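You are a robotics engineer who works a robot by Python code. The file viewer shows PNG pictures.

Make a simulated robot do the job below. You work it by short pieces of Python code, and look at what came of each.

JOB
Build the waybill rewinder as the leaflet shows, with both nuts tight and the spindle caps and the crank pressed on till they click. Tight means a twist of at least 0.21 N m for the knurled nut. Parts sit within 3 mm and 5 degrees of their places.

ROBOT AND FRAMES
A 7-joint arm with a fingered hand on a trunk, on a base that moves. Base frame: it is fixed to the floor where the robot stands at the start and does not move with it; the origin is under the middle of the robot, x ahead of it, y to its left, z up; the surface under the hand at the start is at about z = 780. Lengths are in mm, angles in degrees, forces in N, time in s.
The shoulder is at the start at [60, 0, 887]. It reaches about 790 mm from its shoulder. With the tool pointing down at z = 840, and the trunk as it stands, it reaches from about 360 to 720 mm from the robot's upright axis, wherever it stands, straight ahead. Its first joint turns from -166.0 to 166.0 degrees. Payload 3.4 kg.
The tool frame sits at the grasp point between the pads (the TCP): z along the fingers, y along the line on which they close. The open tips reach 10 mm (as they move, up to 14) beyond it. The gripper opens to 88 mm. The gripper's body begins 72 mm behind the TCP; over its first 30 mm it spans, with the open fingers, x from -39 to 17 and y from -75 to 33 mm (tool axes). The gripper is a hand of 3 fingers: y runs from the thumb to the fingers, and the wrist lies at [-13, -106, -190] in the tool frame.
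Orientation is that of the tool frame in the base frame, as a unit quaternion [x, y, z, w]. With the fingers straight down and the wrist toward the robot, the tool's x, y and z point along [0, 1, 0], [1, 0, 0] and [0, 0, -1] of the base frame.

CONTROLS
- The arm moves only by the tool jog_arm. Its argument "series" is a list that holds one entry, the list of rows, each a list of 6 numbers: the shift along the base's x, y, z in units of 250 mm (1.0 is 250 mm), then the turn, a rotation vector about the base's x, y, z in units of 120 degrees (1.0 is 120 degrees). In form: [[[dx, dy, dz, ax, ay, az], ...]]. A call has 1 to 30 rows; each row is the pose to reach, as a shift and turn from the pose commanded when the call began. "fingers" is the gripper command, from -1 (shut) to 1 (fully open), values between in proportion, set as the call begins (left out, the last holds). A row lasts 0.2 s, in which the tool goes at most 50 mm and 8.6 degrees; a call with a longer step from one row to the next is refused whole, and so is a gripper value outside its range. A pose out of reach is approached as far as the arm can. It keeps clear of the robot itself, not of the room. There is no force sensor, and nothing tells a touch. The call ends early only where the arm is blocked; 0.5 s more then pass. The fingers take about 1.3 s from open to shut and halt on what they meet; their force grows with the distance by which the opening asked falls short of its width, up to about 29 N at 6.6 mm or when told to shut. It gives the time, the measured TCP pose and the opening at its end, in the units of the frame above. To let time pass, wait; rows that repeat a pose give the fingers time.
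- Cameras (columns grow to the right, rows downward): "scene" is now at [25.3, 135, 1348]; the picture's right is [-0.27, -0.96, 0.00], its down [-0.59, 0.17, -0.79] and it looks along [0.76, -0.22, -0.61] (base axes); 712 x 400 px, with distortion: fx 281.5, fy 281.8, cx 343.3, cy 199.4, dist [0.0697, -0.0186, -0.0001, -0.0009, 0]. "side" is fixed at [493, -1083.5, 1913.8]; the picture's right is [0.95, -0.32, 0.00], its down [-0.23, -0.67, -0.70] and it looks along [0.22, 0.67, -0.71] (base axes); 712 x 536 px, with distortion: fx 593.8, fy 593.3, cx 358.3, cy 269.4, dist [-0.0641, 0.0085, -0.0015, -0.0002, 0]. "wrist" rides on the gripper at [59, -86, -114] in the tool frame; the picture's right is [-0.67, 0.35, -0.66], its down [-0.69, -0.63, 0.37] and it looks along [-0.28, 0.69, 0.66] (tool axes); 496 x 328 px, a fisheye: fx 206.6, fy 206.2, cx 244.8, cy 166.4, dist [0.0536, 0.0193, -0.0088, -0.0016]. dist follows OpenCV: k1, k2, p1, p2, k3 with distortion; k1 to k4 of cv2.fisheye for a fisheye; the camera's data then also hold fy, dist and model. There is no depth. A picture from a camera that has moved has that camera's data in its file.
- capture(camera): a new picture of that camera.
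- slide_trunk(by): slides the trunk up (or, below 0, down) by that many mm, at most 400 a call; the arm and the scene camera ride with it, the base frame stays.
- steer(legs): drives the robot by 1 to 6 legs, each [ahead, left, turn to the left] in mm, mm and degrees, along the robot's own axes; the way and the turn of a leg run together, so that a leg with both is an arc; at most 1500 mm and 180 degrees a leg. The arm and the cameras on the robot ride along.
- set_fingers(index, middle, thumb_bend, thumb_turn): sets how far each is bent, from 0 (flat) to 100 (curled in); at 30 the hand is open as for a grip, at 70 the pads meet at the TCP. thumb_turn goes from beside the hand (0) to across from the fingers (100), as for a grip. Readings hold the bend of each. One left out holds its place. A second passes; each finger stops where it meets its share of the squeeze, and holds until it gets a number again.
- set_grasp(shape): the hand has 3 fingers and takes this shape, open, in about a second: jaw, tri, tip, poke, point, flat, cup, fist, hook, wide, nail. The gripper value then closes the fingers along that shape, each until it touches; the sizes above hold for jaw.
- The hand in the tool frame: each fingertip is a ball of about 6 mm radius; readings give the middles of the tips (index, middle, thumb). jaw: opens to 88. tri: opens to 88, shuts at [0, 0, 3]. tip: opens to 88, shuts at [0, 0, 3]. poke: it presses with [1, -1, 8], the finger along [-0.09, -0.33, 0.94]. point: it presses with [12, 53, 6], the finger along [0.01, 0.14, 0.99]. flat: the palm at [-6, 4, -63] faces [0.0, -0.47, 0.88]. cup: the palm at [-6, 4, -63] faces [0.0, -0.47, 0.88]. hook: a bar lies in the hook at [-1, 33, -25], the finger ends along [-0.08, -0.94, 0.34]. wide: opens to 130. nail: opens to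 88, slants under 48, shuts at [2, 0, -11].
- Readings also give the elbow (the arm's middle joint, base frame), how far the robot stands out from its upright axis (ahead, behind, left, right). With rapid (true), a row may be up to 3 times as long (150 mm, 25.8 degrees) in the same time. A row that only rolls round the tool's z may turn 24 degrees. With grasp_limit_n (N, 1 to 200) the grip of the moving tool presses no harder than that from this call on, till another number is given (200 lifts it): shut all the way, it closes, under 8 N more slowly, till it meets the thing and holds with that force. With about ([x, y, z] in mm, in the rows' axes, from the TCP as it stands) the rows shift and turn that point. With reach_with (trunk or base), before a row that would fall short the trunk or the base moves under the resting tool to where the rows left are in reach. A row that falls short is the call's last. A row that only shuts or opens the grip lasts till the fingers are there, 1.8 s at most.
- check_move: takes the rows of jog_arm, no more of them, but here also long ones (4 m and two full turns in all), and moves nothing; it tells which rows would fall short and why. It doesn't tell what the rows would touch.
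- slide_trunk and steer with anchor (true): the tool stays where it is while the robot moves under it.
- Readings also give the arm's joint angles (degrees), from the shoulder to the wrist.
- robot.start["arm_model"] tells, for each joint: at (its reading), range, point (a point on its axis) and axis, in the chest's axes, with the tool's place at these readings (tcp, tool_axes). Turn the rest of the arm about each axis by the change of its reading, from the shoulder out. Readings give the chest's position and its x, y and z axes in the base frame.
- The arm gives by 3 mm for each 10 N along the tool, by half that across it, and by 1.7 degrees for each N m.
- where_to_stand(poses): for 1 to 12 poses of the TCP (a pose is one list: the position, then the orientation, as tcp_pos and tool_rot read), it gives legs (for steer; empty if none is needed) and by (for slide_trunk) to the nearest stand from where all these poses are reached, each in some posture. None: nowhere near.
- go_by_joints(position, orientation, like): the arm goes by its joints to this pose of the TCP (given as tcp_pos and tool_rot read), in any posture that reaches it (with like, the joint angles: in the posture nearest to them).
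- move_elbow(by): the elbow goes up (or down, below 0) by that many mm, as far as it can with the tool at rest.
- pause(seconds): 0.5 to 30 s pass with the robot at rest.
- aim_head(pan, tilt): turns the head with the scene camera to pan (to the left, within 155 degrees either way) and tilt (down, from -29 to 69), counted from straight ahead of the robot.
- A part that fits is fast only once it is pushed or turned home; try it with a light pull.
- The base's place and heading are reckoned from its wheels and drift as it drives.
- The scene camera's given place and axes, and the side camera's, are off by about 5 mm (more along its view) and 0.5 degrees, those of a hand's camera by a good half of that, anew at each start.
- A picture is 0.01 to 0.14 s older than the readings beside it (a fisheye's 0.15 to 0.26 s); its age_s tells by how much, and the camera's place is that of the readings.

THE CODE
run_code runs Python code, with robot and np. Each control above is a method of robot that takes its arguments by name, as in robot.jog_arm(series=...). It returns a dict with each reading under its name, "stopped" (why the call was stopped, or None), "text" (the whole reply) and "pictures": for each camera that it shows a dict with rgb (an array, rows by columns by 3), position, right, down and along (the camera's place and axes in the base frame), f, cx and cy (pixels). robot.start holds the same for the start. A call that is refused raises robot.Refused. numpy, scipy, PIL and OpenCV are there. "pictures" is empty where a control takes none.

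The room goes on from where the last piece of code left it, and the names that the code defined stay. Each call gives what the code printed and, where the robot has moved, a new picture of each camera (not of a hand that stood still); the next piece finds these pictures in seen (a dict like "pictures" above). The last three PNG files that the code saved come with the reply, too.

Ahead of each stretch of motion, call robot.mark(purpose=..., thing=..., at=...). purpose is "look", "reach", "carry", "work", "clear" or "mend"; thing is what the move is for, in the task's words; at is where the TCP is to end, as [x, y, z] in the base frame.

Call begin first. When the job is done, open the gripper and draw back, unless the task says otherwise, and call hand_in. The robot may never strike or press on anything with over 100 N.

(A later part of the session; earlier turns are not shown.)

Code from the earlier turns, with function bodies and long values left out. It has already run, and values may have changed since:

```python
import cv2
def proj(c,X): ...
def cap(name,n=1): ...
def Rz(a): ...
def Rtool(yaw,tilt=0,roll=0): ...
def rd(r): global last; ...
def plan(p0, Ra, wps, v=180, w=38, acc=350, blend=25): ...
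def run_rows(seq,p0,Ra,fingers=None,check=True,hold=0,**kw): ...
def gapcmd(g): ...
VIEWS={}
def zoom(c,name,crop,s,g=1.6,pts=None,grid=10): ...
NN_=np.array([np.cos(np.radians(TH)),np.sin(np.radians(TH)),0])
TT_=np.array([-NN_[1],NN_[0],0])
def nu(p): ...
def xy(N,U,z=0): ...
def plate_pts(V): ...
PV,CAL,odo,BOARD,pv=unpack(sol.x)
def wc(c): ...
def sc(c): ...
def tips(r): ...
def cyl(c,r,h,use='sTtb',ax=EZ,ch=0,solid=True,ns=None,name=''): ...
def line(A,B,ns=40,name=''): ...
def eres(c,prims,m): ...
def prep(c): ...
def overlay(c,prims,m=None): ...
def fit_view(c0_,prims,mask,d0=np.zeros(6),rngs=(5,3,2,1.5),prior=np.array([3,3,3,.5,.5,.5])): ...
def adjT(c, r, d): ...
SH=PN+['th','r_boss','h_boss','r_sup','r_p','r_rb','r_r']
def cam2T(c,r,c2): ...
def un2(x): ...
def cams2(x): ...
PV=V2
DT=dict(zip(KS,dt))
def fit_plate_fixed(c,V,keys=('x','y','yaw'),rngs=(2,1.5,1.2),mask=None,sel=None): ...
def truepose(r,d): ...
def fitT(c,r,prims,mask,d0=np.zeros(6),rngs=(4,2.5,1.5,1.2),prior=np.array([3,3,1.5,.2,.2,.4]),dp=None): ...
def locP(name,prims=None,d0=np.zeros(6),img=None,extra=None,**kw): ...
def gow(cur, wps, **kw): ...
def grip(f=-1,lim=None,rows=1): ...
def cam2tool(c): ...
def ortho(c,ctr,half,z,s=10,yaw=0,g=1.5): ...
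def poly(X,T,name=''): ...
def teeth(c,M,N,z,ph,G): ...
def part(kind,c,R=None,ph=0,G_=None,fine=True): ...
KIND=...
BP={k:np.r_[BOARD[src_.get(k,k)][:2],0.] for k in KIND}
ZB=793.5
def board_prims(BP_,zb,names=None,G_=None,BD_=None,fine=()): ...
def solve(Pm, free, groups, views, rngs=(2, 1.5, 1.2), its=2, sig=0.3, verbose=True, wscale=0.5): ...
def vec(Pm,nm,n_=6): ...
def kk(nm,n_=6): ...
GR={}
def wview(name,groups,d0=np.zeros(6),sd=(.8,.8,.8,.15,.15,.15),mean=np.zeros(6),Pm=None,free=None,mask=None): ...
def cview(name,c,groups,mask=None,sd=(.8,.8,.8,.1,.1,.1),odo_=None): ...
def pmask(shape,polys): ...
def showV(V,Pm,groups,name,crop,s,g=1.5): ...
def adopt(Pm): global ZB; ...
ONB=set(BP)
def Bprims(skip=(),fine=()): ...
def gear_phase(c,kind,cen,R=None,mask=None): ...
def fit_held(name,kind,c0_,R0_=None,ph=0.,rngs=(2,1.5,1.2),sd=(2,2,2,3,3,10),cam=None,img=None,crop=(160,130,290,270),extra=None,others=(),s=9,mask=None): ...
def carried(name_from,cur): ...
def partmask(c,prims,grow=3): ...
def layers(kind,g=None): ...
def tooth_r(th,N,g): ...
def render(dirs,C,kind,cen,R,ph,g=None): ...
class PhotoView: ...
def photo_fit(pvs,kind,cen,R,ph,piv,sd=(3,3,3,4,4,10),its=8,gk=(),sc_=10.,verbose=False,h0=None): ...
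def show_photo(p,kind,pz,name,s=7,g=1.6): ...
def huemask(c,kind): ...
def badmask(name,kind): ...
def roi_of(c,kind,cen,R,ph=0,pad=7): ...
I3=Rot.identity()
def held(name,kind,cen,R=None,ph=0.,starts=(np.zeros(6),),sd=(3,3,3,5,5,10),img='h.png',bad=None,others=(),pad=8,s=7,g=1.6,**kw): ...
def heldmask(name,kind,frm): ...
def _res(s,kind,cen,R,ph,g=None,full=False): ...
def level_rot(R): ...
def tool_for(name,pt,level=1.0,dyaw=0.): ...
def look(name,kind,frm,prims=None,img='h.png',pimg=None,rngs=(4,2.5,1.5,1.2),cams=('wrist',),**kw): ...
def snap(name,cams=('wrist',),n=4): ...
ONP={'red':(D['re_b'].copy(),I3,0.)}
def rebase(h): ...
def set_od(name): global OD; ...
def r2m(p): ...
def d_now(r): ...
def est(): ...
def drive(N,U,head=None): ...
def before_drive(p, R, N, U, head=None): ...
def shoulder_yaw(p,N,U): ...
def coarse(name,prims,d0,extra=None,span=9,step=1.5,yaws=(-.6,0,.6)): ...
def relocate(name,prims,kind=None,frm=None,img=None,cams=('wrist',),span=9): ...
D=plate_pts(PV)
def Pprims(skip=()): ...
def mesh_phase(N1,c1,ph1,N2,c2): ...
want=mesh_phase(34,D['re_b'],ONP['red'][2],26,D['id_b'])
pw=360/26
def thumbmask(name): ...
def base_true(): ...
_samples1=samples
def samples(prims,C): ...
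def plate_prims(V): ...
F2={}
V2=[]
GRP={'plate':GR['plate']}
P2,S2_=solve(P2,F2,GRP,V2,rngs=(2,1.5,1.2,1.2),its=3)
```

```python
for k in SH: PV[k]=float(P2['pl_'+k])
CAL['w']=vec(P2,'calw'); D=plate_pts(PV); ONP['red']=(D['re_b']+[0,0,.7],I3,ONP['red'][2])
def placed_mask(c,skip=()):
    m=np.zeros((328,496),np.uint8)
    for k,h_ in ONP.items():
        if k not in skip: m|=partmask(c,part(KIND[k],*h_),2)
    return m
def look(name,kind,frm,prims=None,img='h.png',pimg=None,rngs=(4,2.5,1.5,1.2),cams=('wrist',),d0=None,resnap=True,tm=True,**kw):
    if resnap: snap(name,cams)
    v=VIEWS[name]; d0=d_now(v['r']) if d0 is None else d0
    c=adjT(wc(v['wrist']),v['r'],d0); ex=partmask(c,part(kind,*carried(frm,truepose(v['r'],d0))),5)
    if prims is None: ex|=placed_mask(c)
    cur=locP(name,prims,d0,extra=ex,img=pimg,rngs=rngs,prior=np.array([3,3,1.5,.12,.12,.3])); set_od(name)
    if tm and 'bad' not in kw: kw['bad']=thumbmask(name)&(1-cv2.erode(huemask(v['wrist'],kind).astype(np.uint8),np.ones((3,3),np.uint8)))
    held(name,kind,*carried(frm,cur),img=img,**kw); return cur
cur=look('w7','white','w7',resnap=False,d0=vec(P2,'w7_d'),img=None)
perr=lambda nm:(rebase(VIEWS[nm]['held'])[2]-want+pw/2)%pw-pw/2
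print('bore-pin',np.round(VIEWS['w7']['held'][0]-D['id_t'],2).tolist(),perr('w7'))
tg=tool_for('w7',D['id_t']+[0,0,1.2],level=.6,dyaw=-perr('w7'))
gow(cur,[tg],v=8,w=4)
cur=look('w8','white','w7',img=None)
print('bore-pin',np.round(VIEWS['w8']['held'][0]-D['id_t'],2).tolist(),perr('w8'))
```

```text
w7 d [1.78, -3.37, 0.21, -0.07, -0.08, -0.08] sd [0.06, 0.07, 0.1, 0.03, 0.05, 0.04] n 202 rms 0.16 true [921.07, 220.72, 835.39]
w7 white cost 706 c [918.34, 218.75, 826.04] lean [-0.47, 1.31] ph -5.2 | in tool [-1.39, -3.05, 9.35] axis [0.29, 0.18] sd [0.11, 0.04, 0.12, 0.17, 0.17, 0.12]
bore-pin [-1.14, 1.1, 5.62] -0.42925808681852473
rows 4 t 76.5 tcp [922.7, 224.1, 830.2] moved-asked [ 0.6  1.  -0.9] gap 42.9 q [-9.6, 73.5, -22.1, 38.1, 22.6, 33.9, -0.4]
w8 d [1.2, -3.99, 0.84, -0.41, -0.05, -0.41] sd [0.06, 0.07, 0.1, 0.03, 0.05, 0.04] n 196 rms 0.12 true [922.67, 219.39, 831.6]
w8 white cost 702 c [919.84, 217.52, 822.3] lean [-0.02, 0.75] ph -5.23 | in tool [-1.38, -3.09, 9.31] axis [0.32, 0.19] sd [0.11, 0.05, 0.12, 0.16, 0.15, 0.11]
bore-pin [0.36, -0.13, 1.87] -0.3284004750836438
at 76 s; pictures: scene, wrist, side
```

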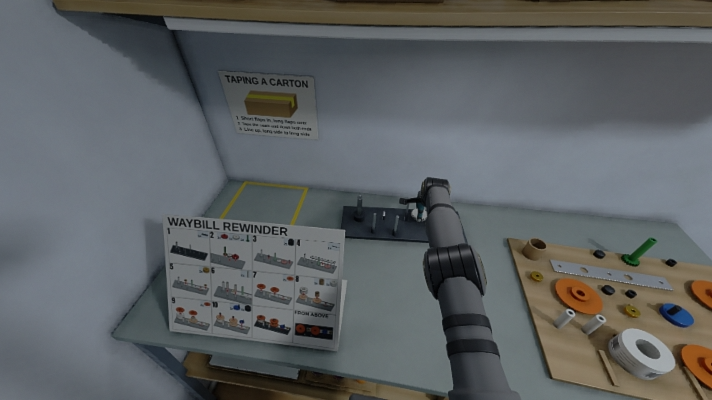

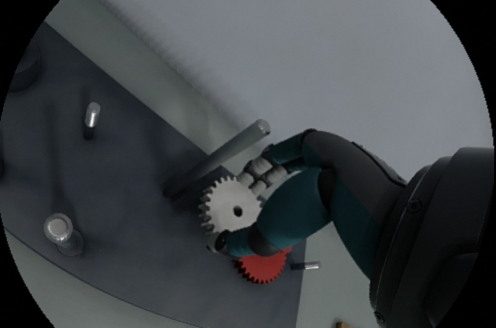

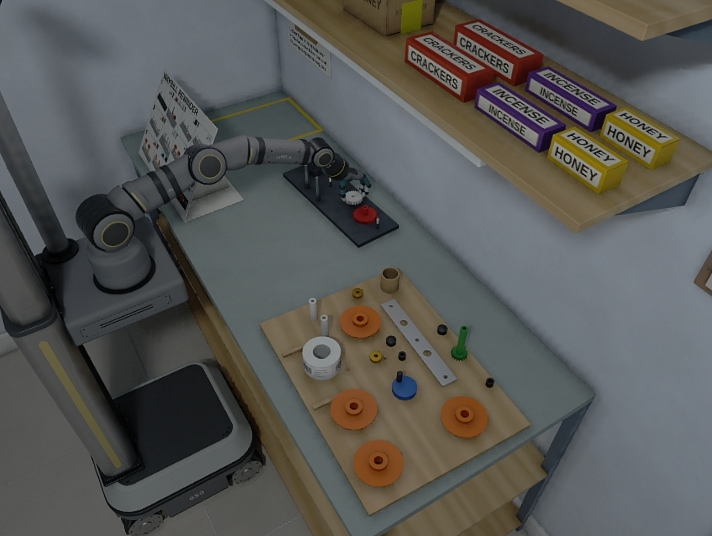

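```python
tg=tool_for('w8',D['id_t']+[0,0,0],level=0)
gow(cur,[(tg[0],tg[1],6),(tg[0]-[0,0,2.5],tg[1],6),(tg[0]-[0,0,13],tg[1],16)],blend=.5)
cur=look('w9','white','w8',g=1.2)
print('bore-foot',np.round(VIEWS['w9']['held'][0]-D['id_b'],2).tolist(),perr('w9'))
```

```text
rows 8 t 78.5 tcp [919.8, 222.6, 816.0] moved-asked [-2.5 -1.6  0.7] gap 40.8 q [-9.5, 74.8, -21.7, 38.5, 22.7, 32.1, -0.5]
w9 d [1.54, -4.8, -1.1, -0.13, 0.06, -0.14] sd [0.07, 0.06, 0.09, 0.03, 0.05, 0.05] n 190 rms 0.17 true [921.89, 219.01, 815.79]
w9 white cost 702 c [918.94, 217.62, 806.77] lean [-0.03, -0.2] ph -5.69 | in tool [-0.92, -3.14, 9.02] axis [-0.34, 0.08] sd [0.11, 0.05, 0.13, 0.18, 0.15, 0.1]
bore-foot [-0.53, -0.03, 12.83] -0.5035402511865392
at 78 s; pictures: scene, wrist, side, h.png
```

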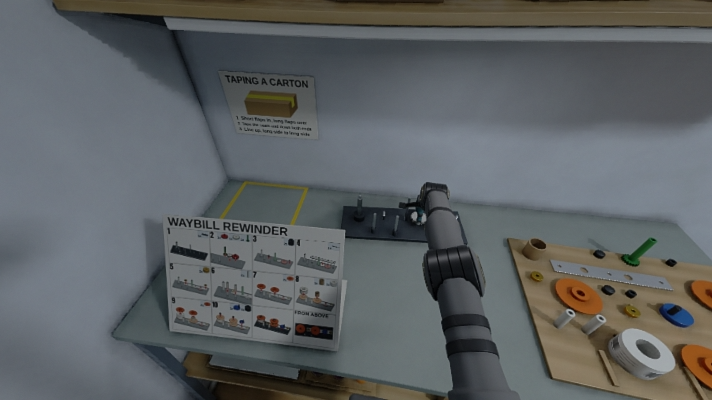

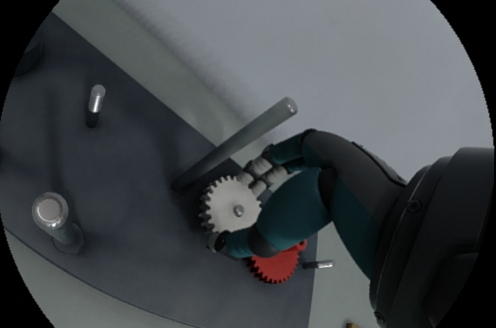

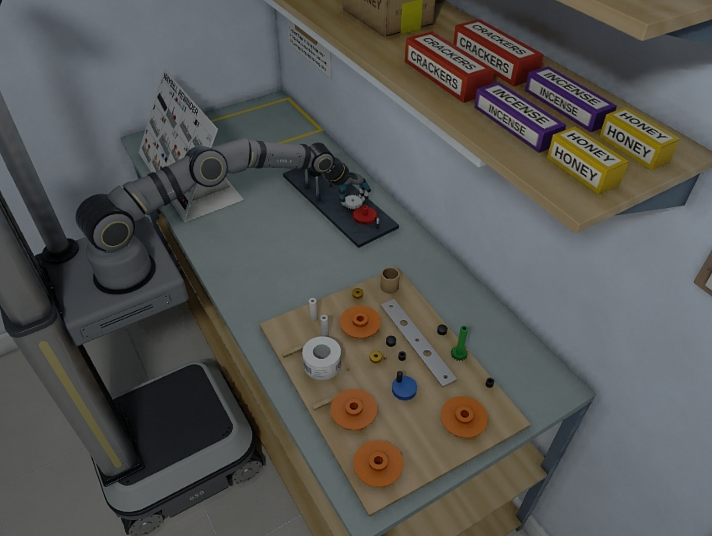

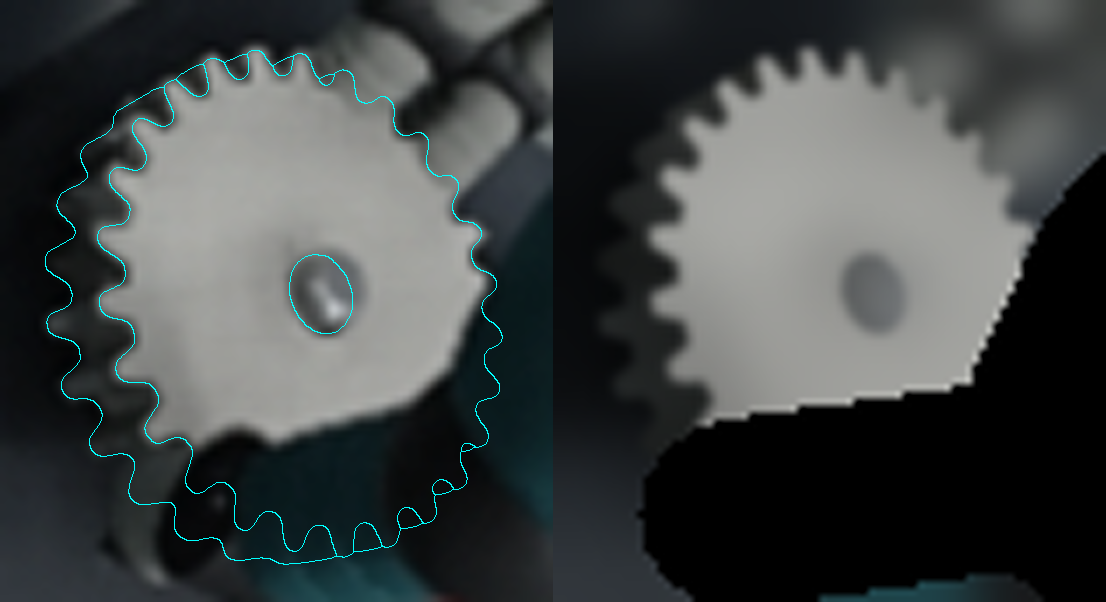

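```python
tg=tool_for('w9',D['id_b']+[-.2,0,0.6],level=0,dyaw=.5)
gow(cur,[(np.r_[tg[0][:2],cur[0][2]-1],tg[1],8),(tg[0],tg[1],12)],blend=.5)
cur=look('w10','white','w9',g=1.2)
print('bore-foot',np.round(VIEWS['w10']['held'][0]-D['id_b'],2).tolist(),perr('w10'))
```

```text
rows 6 t 79.9 tcp [921.5, 224.9, 804.4] moved-asked [1.4 2.2 0.6] gap 40.8 q [-9.1, 77.0, -21.6, 36.4, 22.7, 31.9, -0.1]
w10 d [-0.38, -3.51, 1.92, 0.06, 0.17, -0.08] sd [0.07, 0.06, 0.09, 0.03, 0.07, 0.05] n 184 rms 0.18 true [922.28, 219.24, 805.12]
w10 white cost 805 c [918.99, 217.73, 796.27] lean [0.34, 0.06] ph -5.56 | in tool [-0.99, -3.48, 8.85] axis [-0.12, 0.34] sd [0.11, 0.04, 0.14, 0.21, 0.15, 0.1]
bore-foot [-0.49, 0.08, 2.33] -0.3487525577203918
at 80 s; pictures: scene, wrist, side, h.png
```

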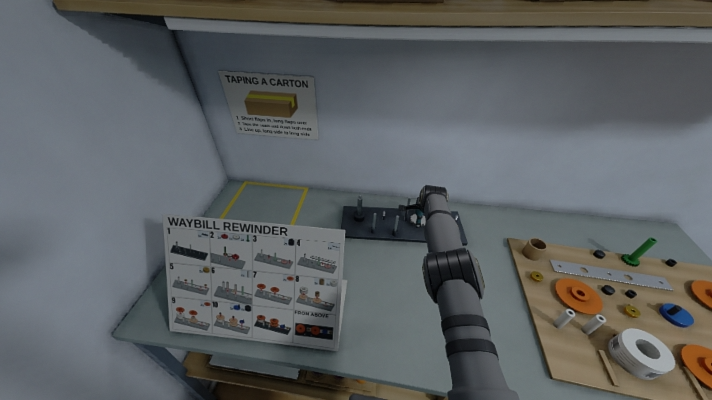

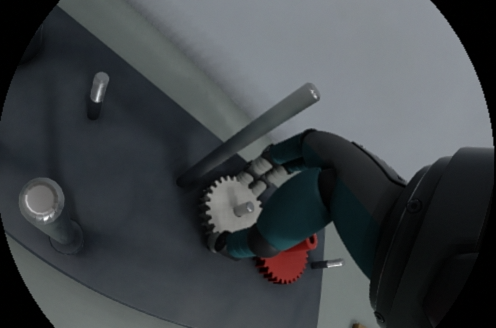

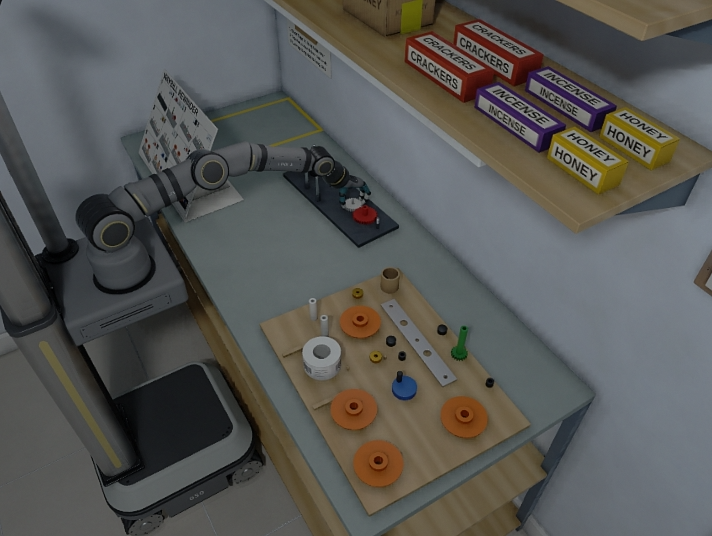

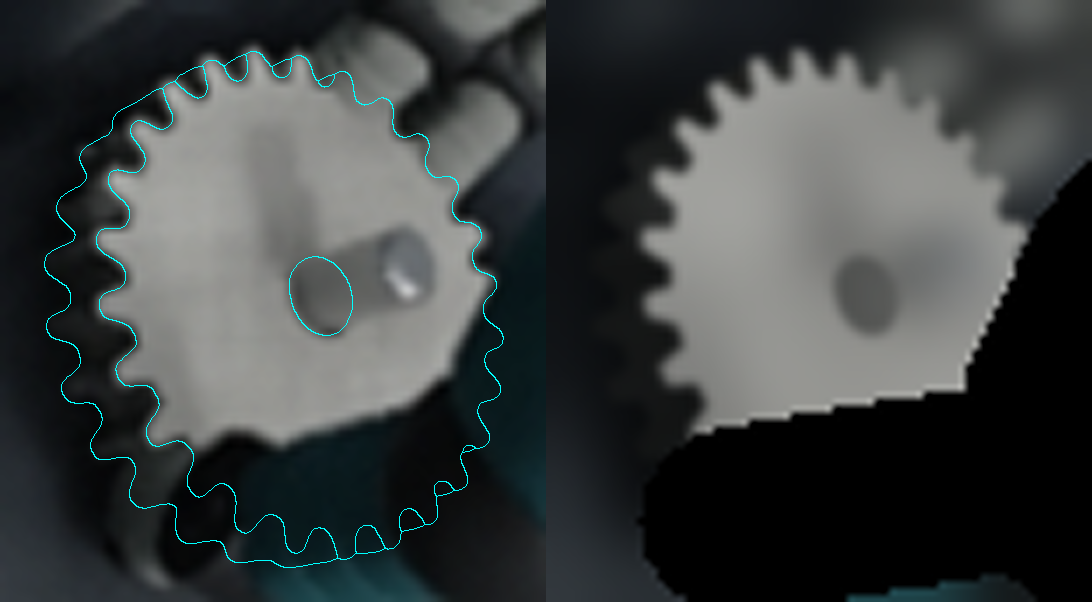

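```python
def release(cur,gap,up=45,back=5,rows=2,v=120,side=0):
    tgp=cur[0]+[0,0,up]-back*NN_+side*TT_
    return run_rows([cur]*rows+plan(cur[0],cur[1],[(cur[0]+[0,0,up*.5],None),(tgp,None)],v=v),*cur,fingers=gapcmd(gap))
def check_placed(name,key,h,img='h.png',starts=(np.zeros(6),),g=1.5,**kw):
    snap(name); v=VIEWS[name]; d0=d_now(v['r']); ONP[key]=h; c=adjT(wc(v['wrist']),v['r'],d0)
    cur=locP(name,None,d0,extra=placed_mask(c),prior=np.array([3,3,1.5,.12,.12,.3])); set_od(name)
    ONP[key]=rebase(held(name,KIND[key],*h,img=img,starts=starts,g=g,**kw)); return cur
robot.mark(purpose='clear',thing='white gear',at=list(cur[0]+[0,0,50]))
release(cur,64,up=55,side=-8)
h=rebase(VIEWS['w10']['held'])
cur=check_placed('w11','white',(D['id_b']+[0,0,.7],I3,h[2]),g=1.2); print(ONP['white'][0]-D['id_b'],ONP['white'][2])
zoom(VIEWS['w11']['wrist'],'a.png',(120,150,320,300),7,1.4);
```

```text
w11 d [1.25, -3.1, -3.84, -0.08, -0.07, -0.01] sd [0.08, 0.07, 0.11, 0.04, 0.06, 0.04] n 236 rms 0.14 true [919.65, 210.27, 855.22]
w11 white cost 538 c [918.94, 217.49, 795.38] lean [-0.05, -0.17] ph 43.14 | in tool [7.35, 0.12, 59.82] axis [-0.27, 0.17] sd [0.09, 0.07, 0.11, 0.09, 0.09, 0.06]
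[-0.5 -0.2  1.4] 43.138902659350414
at 82 s; pictures: scene, wrist, side, h.png, a.png
```

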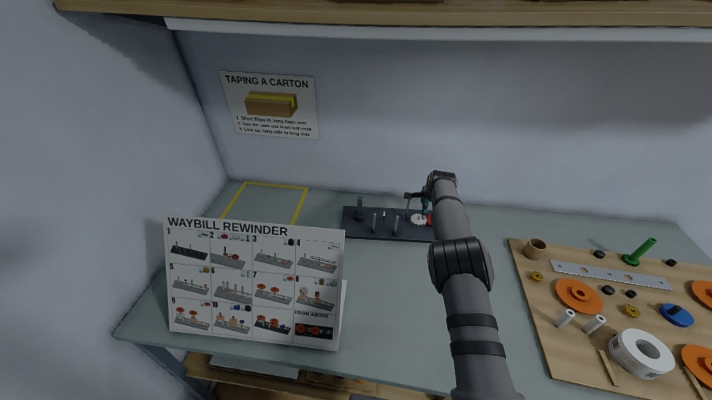

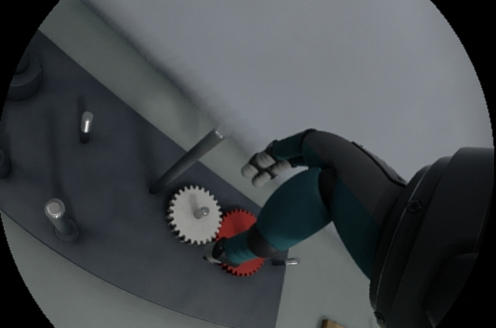

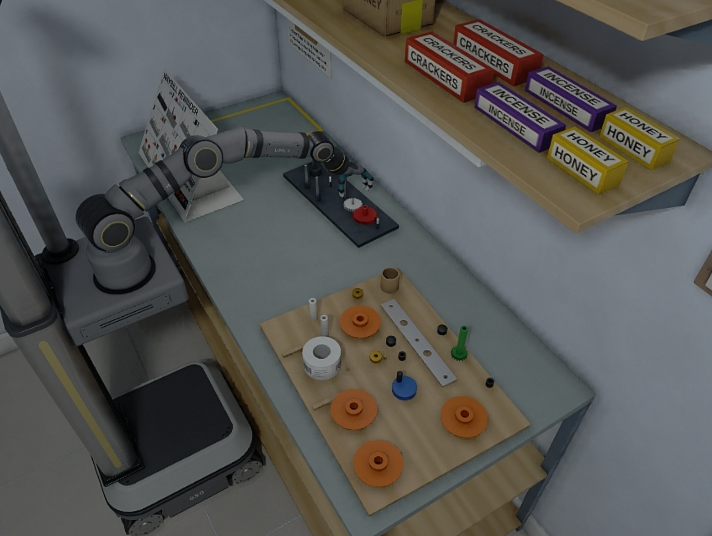

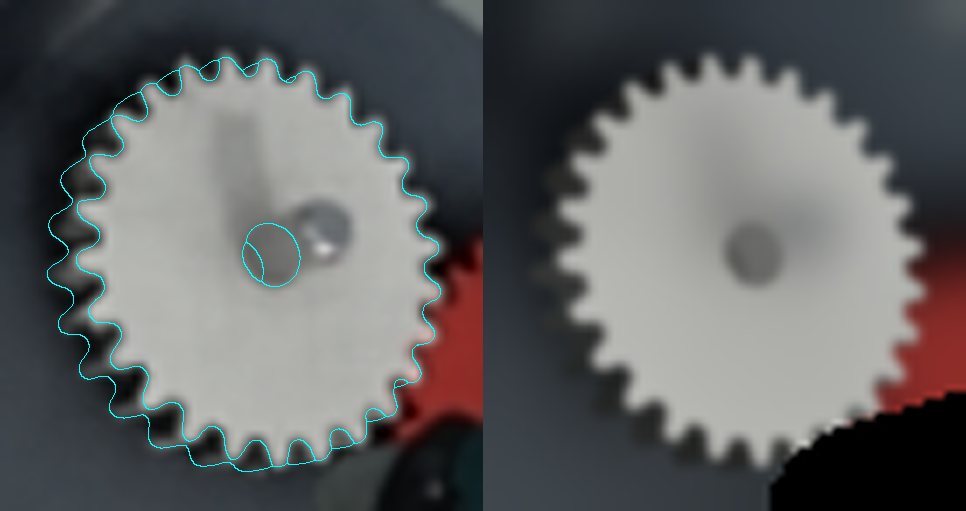

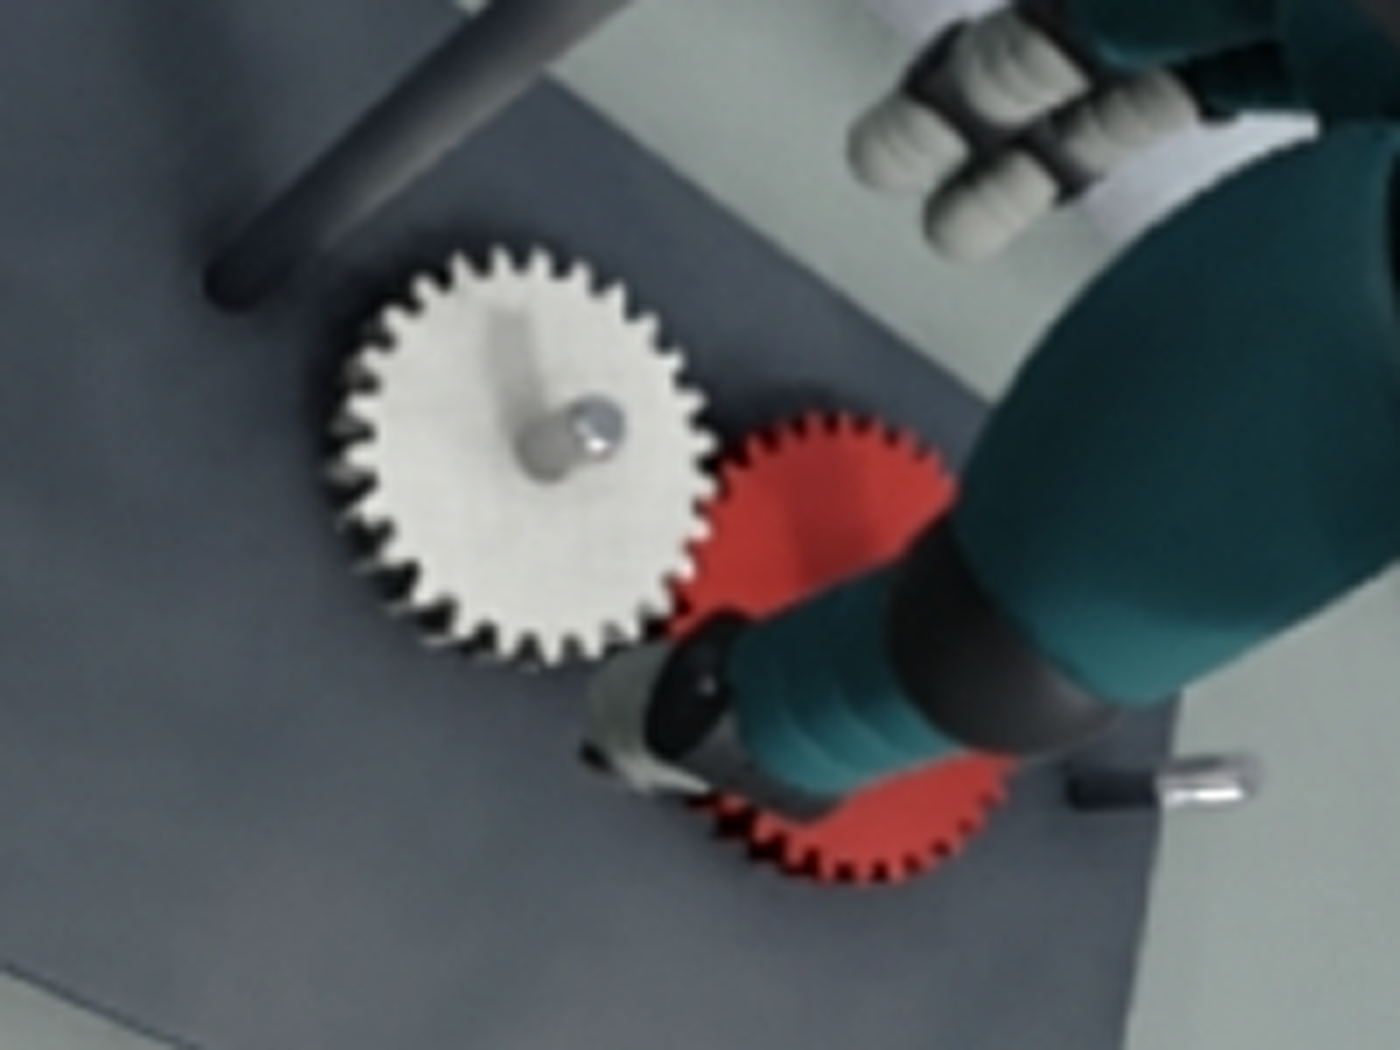

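```python
set_od('w10'); OD=(OD[0],np.array([1.2,-3.6,0,0,0,-.1]))
cur=est()
gp=np.r_[BP['green'][:2],ZB]; NS,US=206,-355
yw=shoulder_yaw(gp,NS,US); print(yw,np.linalg.norm((gp-xy(NS+60,US))[:2]))
hov=before_drive(gp+[0,0,150]-25*Rz(yw).apply([1,0,0]),Rtool(yw,2),NS,US); print(nu(hov[0]))
robot.mark(purpose='reach',thing='green gear',at=list(gp+[0,0,71]))
gow(cur,[(xy(915,-50,915),Rtool(5,2)),hov],fingers=gapcmd(36),blend=60,v=230)
drive(NS,US)
cur=relocate('g1',Bprims(),img='a.png')
gp=np.r_[BP['green'][:2],ZB]; ph,q_=gear_phase(VIEWS['g1']['cam'],'green',gp); print(ph,q_)
h=held('g1','green',gp,I3,ph,sd=(2,2,.01,.01,.01,5),img='b.png',gk=('gr_r','gr_h'))
```

```text
-7.714710719678651 652.0839606197007
[ 866.9 -233.   943.1]
rows 10 t 85.2 tcp [895.0, -33.4, 942.8] moved-asked [-1.6 -0.3  0.2] gap 35.0 q [11.4, 46.7, -18.5, 65.0, 25.2, 32.2, -16.4]
drove [-14.5, -340.4] 0.0 -> nu [ 207.5 -352.8] 12.84 t 87.5 None
g1 d [3.12, -4.17, -0.19, -0.11, 0.11, -0.22] sd [0.29, 0.15, 0.18, 0.06, 0.12, 0.03] n 475 rms 0.35 true [958.88, -370.25, 942.44]
  drift [2.95, -0.51, -0.19, -0.16, 0.11, -0.12]
  base [ 210.7 -352.6] 12.73
9.690040318775566 0.3442347970447944
g1 green cost 313 c [983.07, -374.96, 793.13] lean [0.0, 0.0] ph 9.72 | in tool [-1.26, 19.54, 150.06] axis [-0.12, 1.93] sd [0.09, 0.07, 0.0, 0.0, 0.0, 0.31, 0.07, 0.16]
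at 88 s; pictures: scene, wrist, side, a.png, b.png
```

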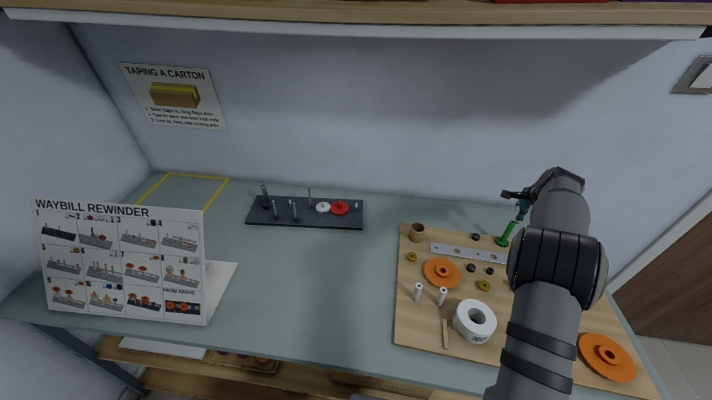

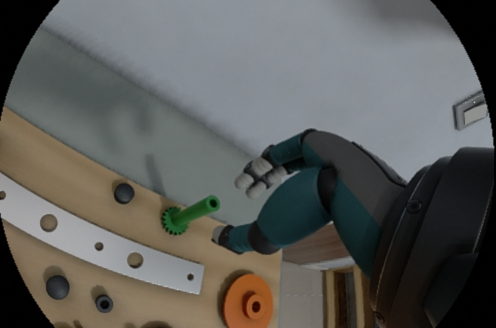

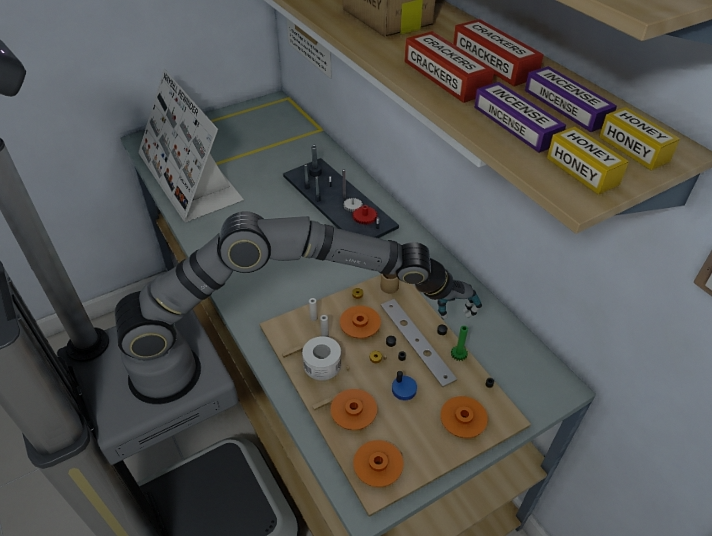

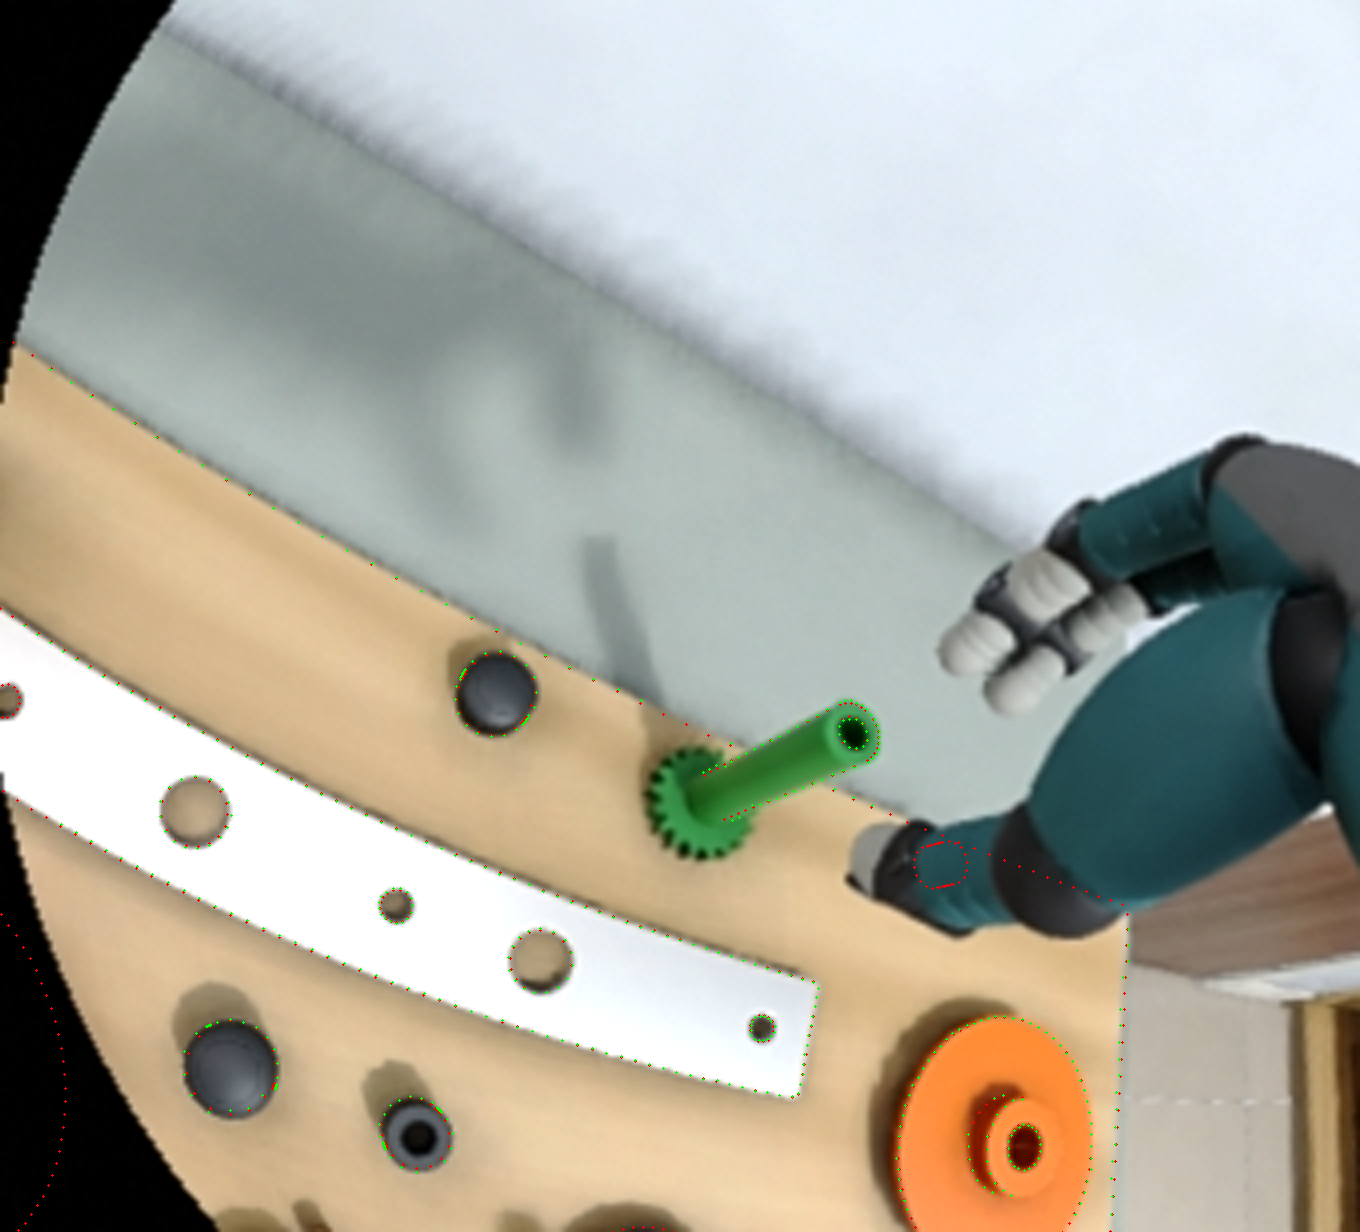

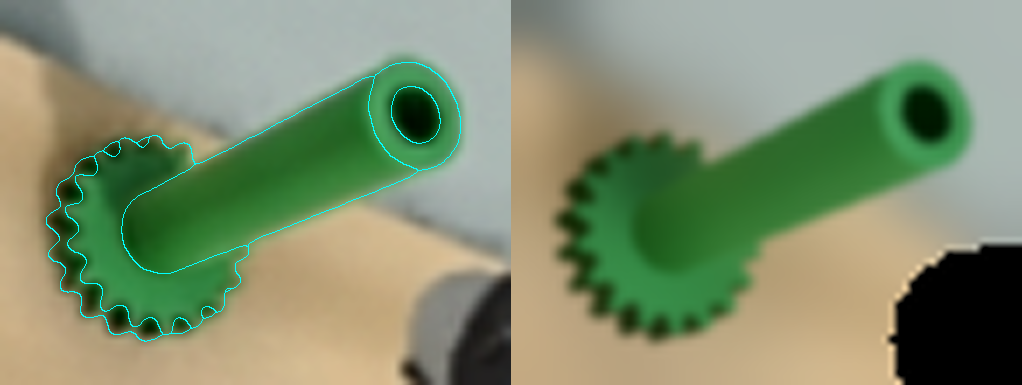

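```python
BP['green']=np.r_[h[0][:2],h[2]]
def lookB(name,skip=(),img=None,extra=None,resnap=True):
    if resnap: snap(name)
    v=VIEWS[name]; cur=locP(name,Bprims(skip),d_now(v['r']),img=img,extra=extra,prior=np.array([3,3,1.5,.12,.12,.3])); set_od(name); return cur
Rg=Rtool(yw,2); tg=np.r_[BP['green'][:2],ZB+68]-Rg.apply([-1.4,1.5,3])
gow(cur,[(tg+[0,0,48],Rg),(tg+[0,0,8],Rg,90),(tg,Rg,30)],v=110,hold=1)
cur=lookB('g2'); print('err',cur[0]-tg)
h=held('g2','green',np.r_[BP['green'][:2],ZB],I3,BP['green'][2],sd=(2,2,.01,.01,.01,5),img='b.png')
print('tube centre at tips, tool frame',cur[1].inv().apply(h[0]+[0,0,68]-cur[0]))
```

```text
rows 7 t 89.4 tcp [979.1, -370.6, 863.4] moved-asked [0.  0.  0.3] gap 35.0 q [13.9, 59.8, -16.0, 56.8, 26.4, 27.0, -16.3]
g2 d [3.64, -1.53, 1.51, -0.17, 0.16, -0.14] sd [0.12, 0.1, 0.17, 0.06, 0.1, 0.04] n 297 rms 0.35 true [981.73, -372.34, 864.96]
err [0.1 1.  0.9]
g2 green cost 440 c [983.1, -375.13, 793.13] lean [0.0, 0.0] ph 10.08 | in tool [-2.38, -0.52, 71.86] axis [-0.16, 1.8] sd [0.05, 0.05, 0.0, 0.0, 0.0, 0.2]
tube centre at tips, tool frame [-2.6  1.6  3.9]
at 89 s; pictures: scene, wrist, side, b.png
```

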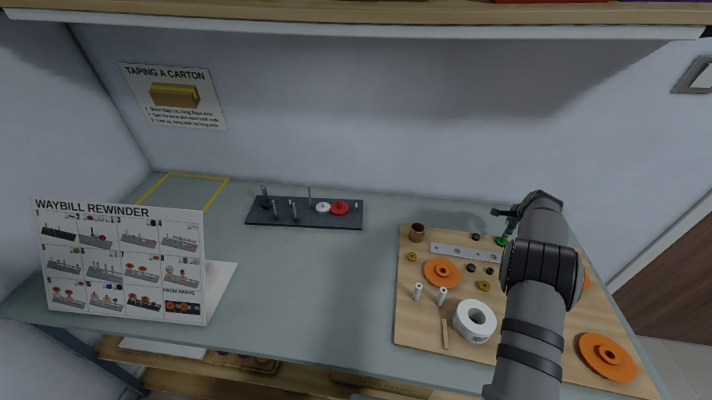

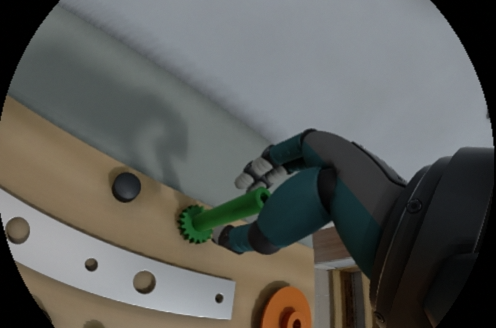

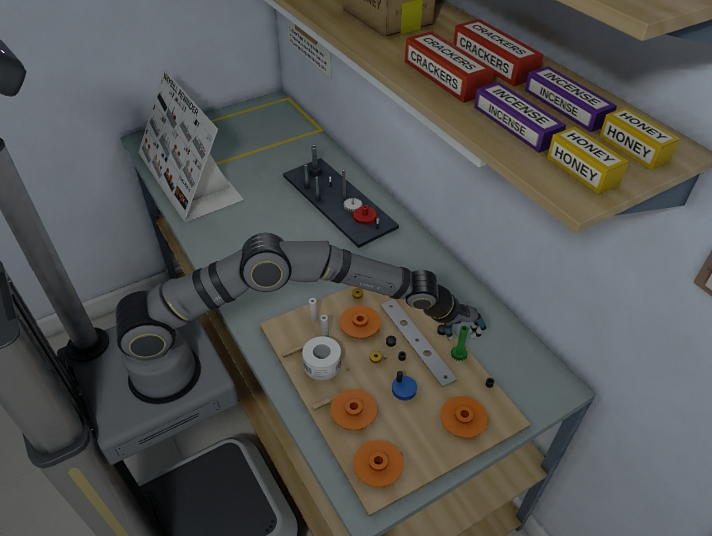

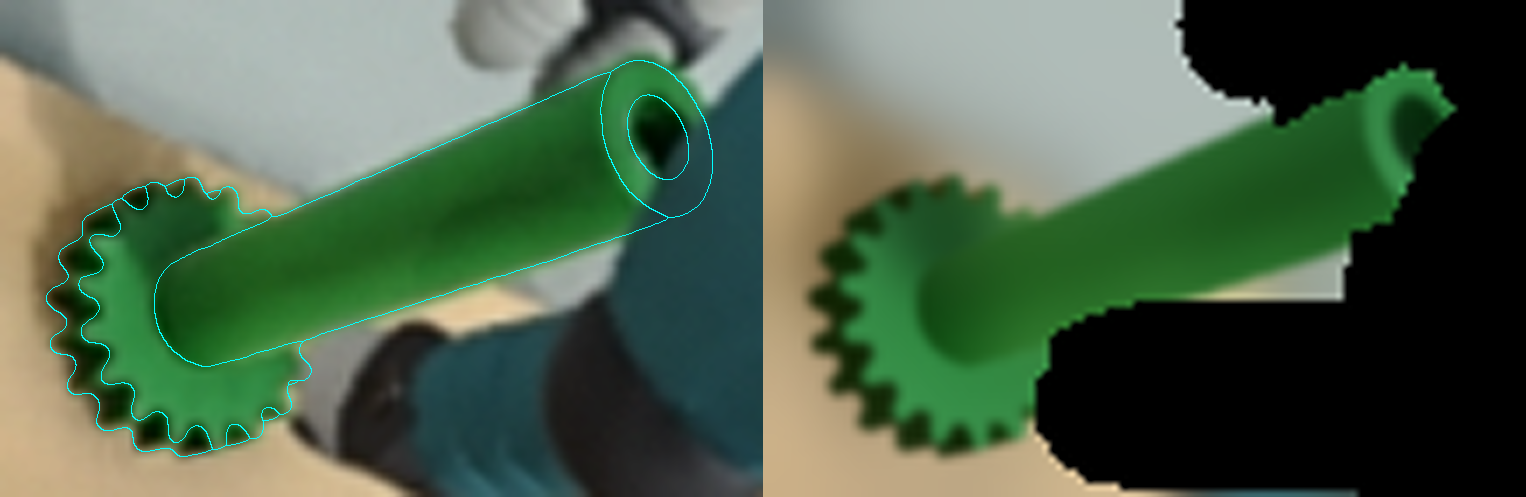

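```python
def close_at(cur,shift,lim,rows=6,f=-1):
    r=rd(robot.jog_arm(series=[[[float(x) for x in np.array(shift)/250]+[0.,0.,0.]]*rows],fingers=float(f),grasp_limit_n=lim)); print('t',r['t'],'gap',r['finger_gap'],'tips',r['fingertips'],r['stopped']); return r
close_at(cur,cur[1].apply([-1.2,0,0]),10)
h0=(np.r_[BP['green'][:2],ZB],I3,BP['green'][2])
snap('g3'); v=VIEWS['g3']; cur=lookB('g3',('green',),extra=partmask(adjT(wc(v['wrist']),v['r'],d_now(v['r'])),part('green',*h0),5),resnap=False)
def tmask(name,kind): return thumbmask(name)&(1-cv2.erode(huemask(VIEWS[name]['wrist'],kind).astype(np.uint8),np.ones((3,3),np.uint8)))
h=held('g3','green',*h0,sd=(2,2,.5,3,3,8),starts=[np.array([0,0,0,0,0,a]) for a in(-6.7,0,6.7)],img='b.png',bad=tmask('g3','green'))
```

```text
t 91.1 gap 10.3 tips [[4.9, 6.0, 1.0], [-9.1, 11.4, 3.1], [0.2, -10.8, 2.4]] None
g3 d [2.16, -2.41, -0.11, -0.12, 0.08, -0.14] sd [0.14, 0.12, 0.16, 0.06, 0.11, 0.04] n 278 rms 0.33 true [981.34, -373.65, 864.18]
costs [877, 1017, 873]
g3 green cost 797 c [981.34, -375.09, 793.17] lean [0.53, -2.2] ph 16.72 | in tool [-1.26, -2.05, 70.98] axis [-2.24, 2.64] sd [0.12, 0.11, 0.15, 0.11, 0.11, 0.19]
at 91 s; pictures: scene, wrist, side, b.png
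```

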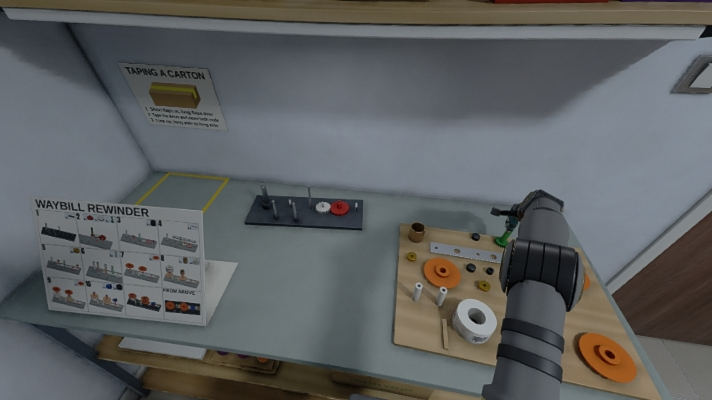

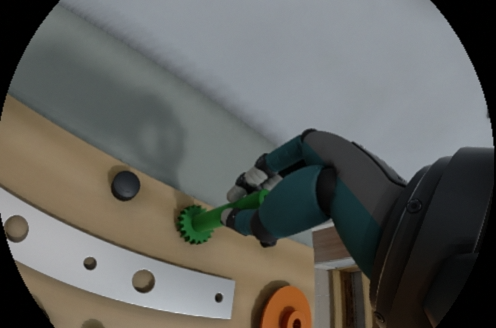

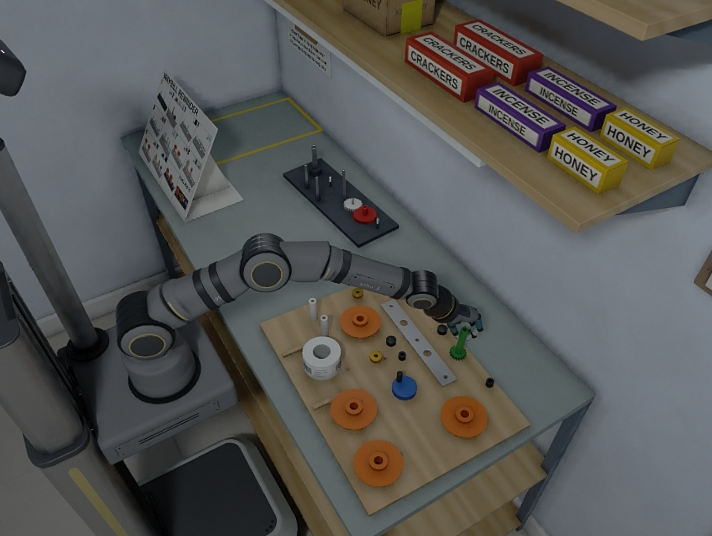

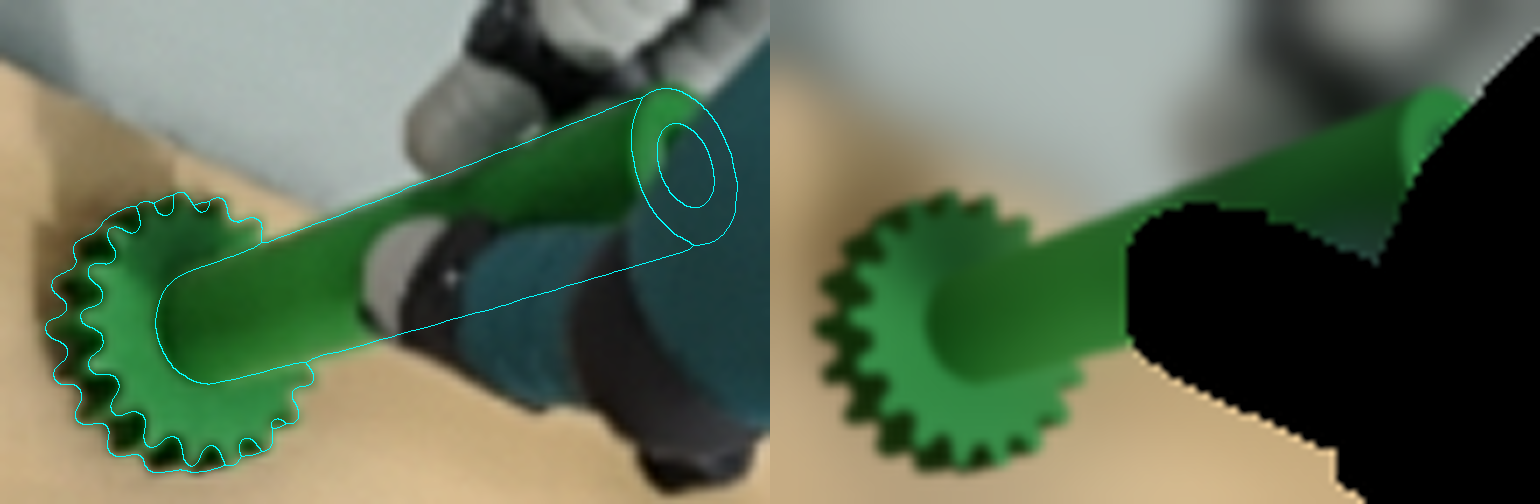

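```python
ONB.discard('green')
robot.mark(purpose='carry',thing='green gear',at=list(D['lo_b']+[0,0,71]))
r=rd(robot.slide_trunk(by=45)); print(r['t'],r['finger_gap'],r['fingertips'],r['chest position'])
cur=look('g4','green','g3',Bprims(),sd=(1.5,1.5,.7,3,3,8))
```

```text
92.2 9.0 [[4.9, 6.0, 1.0], [-9.5, 11.2, 2.2], [0.2, -10.8, 2.4]] [279.3, -297.7, 1090.1]
g4 d [1.34, -2.15, -0.86, -0.08, 0.1, -0.01] sd [0.21, 0.17, 0.2, 0.07, 0.1, 0.03] n 335 rms 0.38 true [981.28, -372.8, 908.68]
g4 green cost 706 c [981.47, -374.53, 836.56] lean [0.69, -2.86] ph 15.28 | in tool [-1.64, -1.9, 72.1] axis [-2.78, 2.91] sd [0.13, 0.11, 0.16, 0.11, 0.14, 0.19]
at 92 s; pictures: scene, wrist, side, h.png
```

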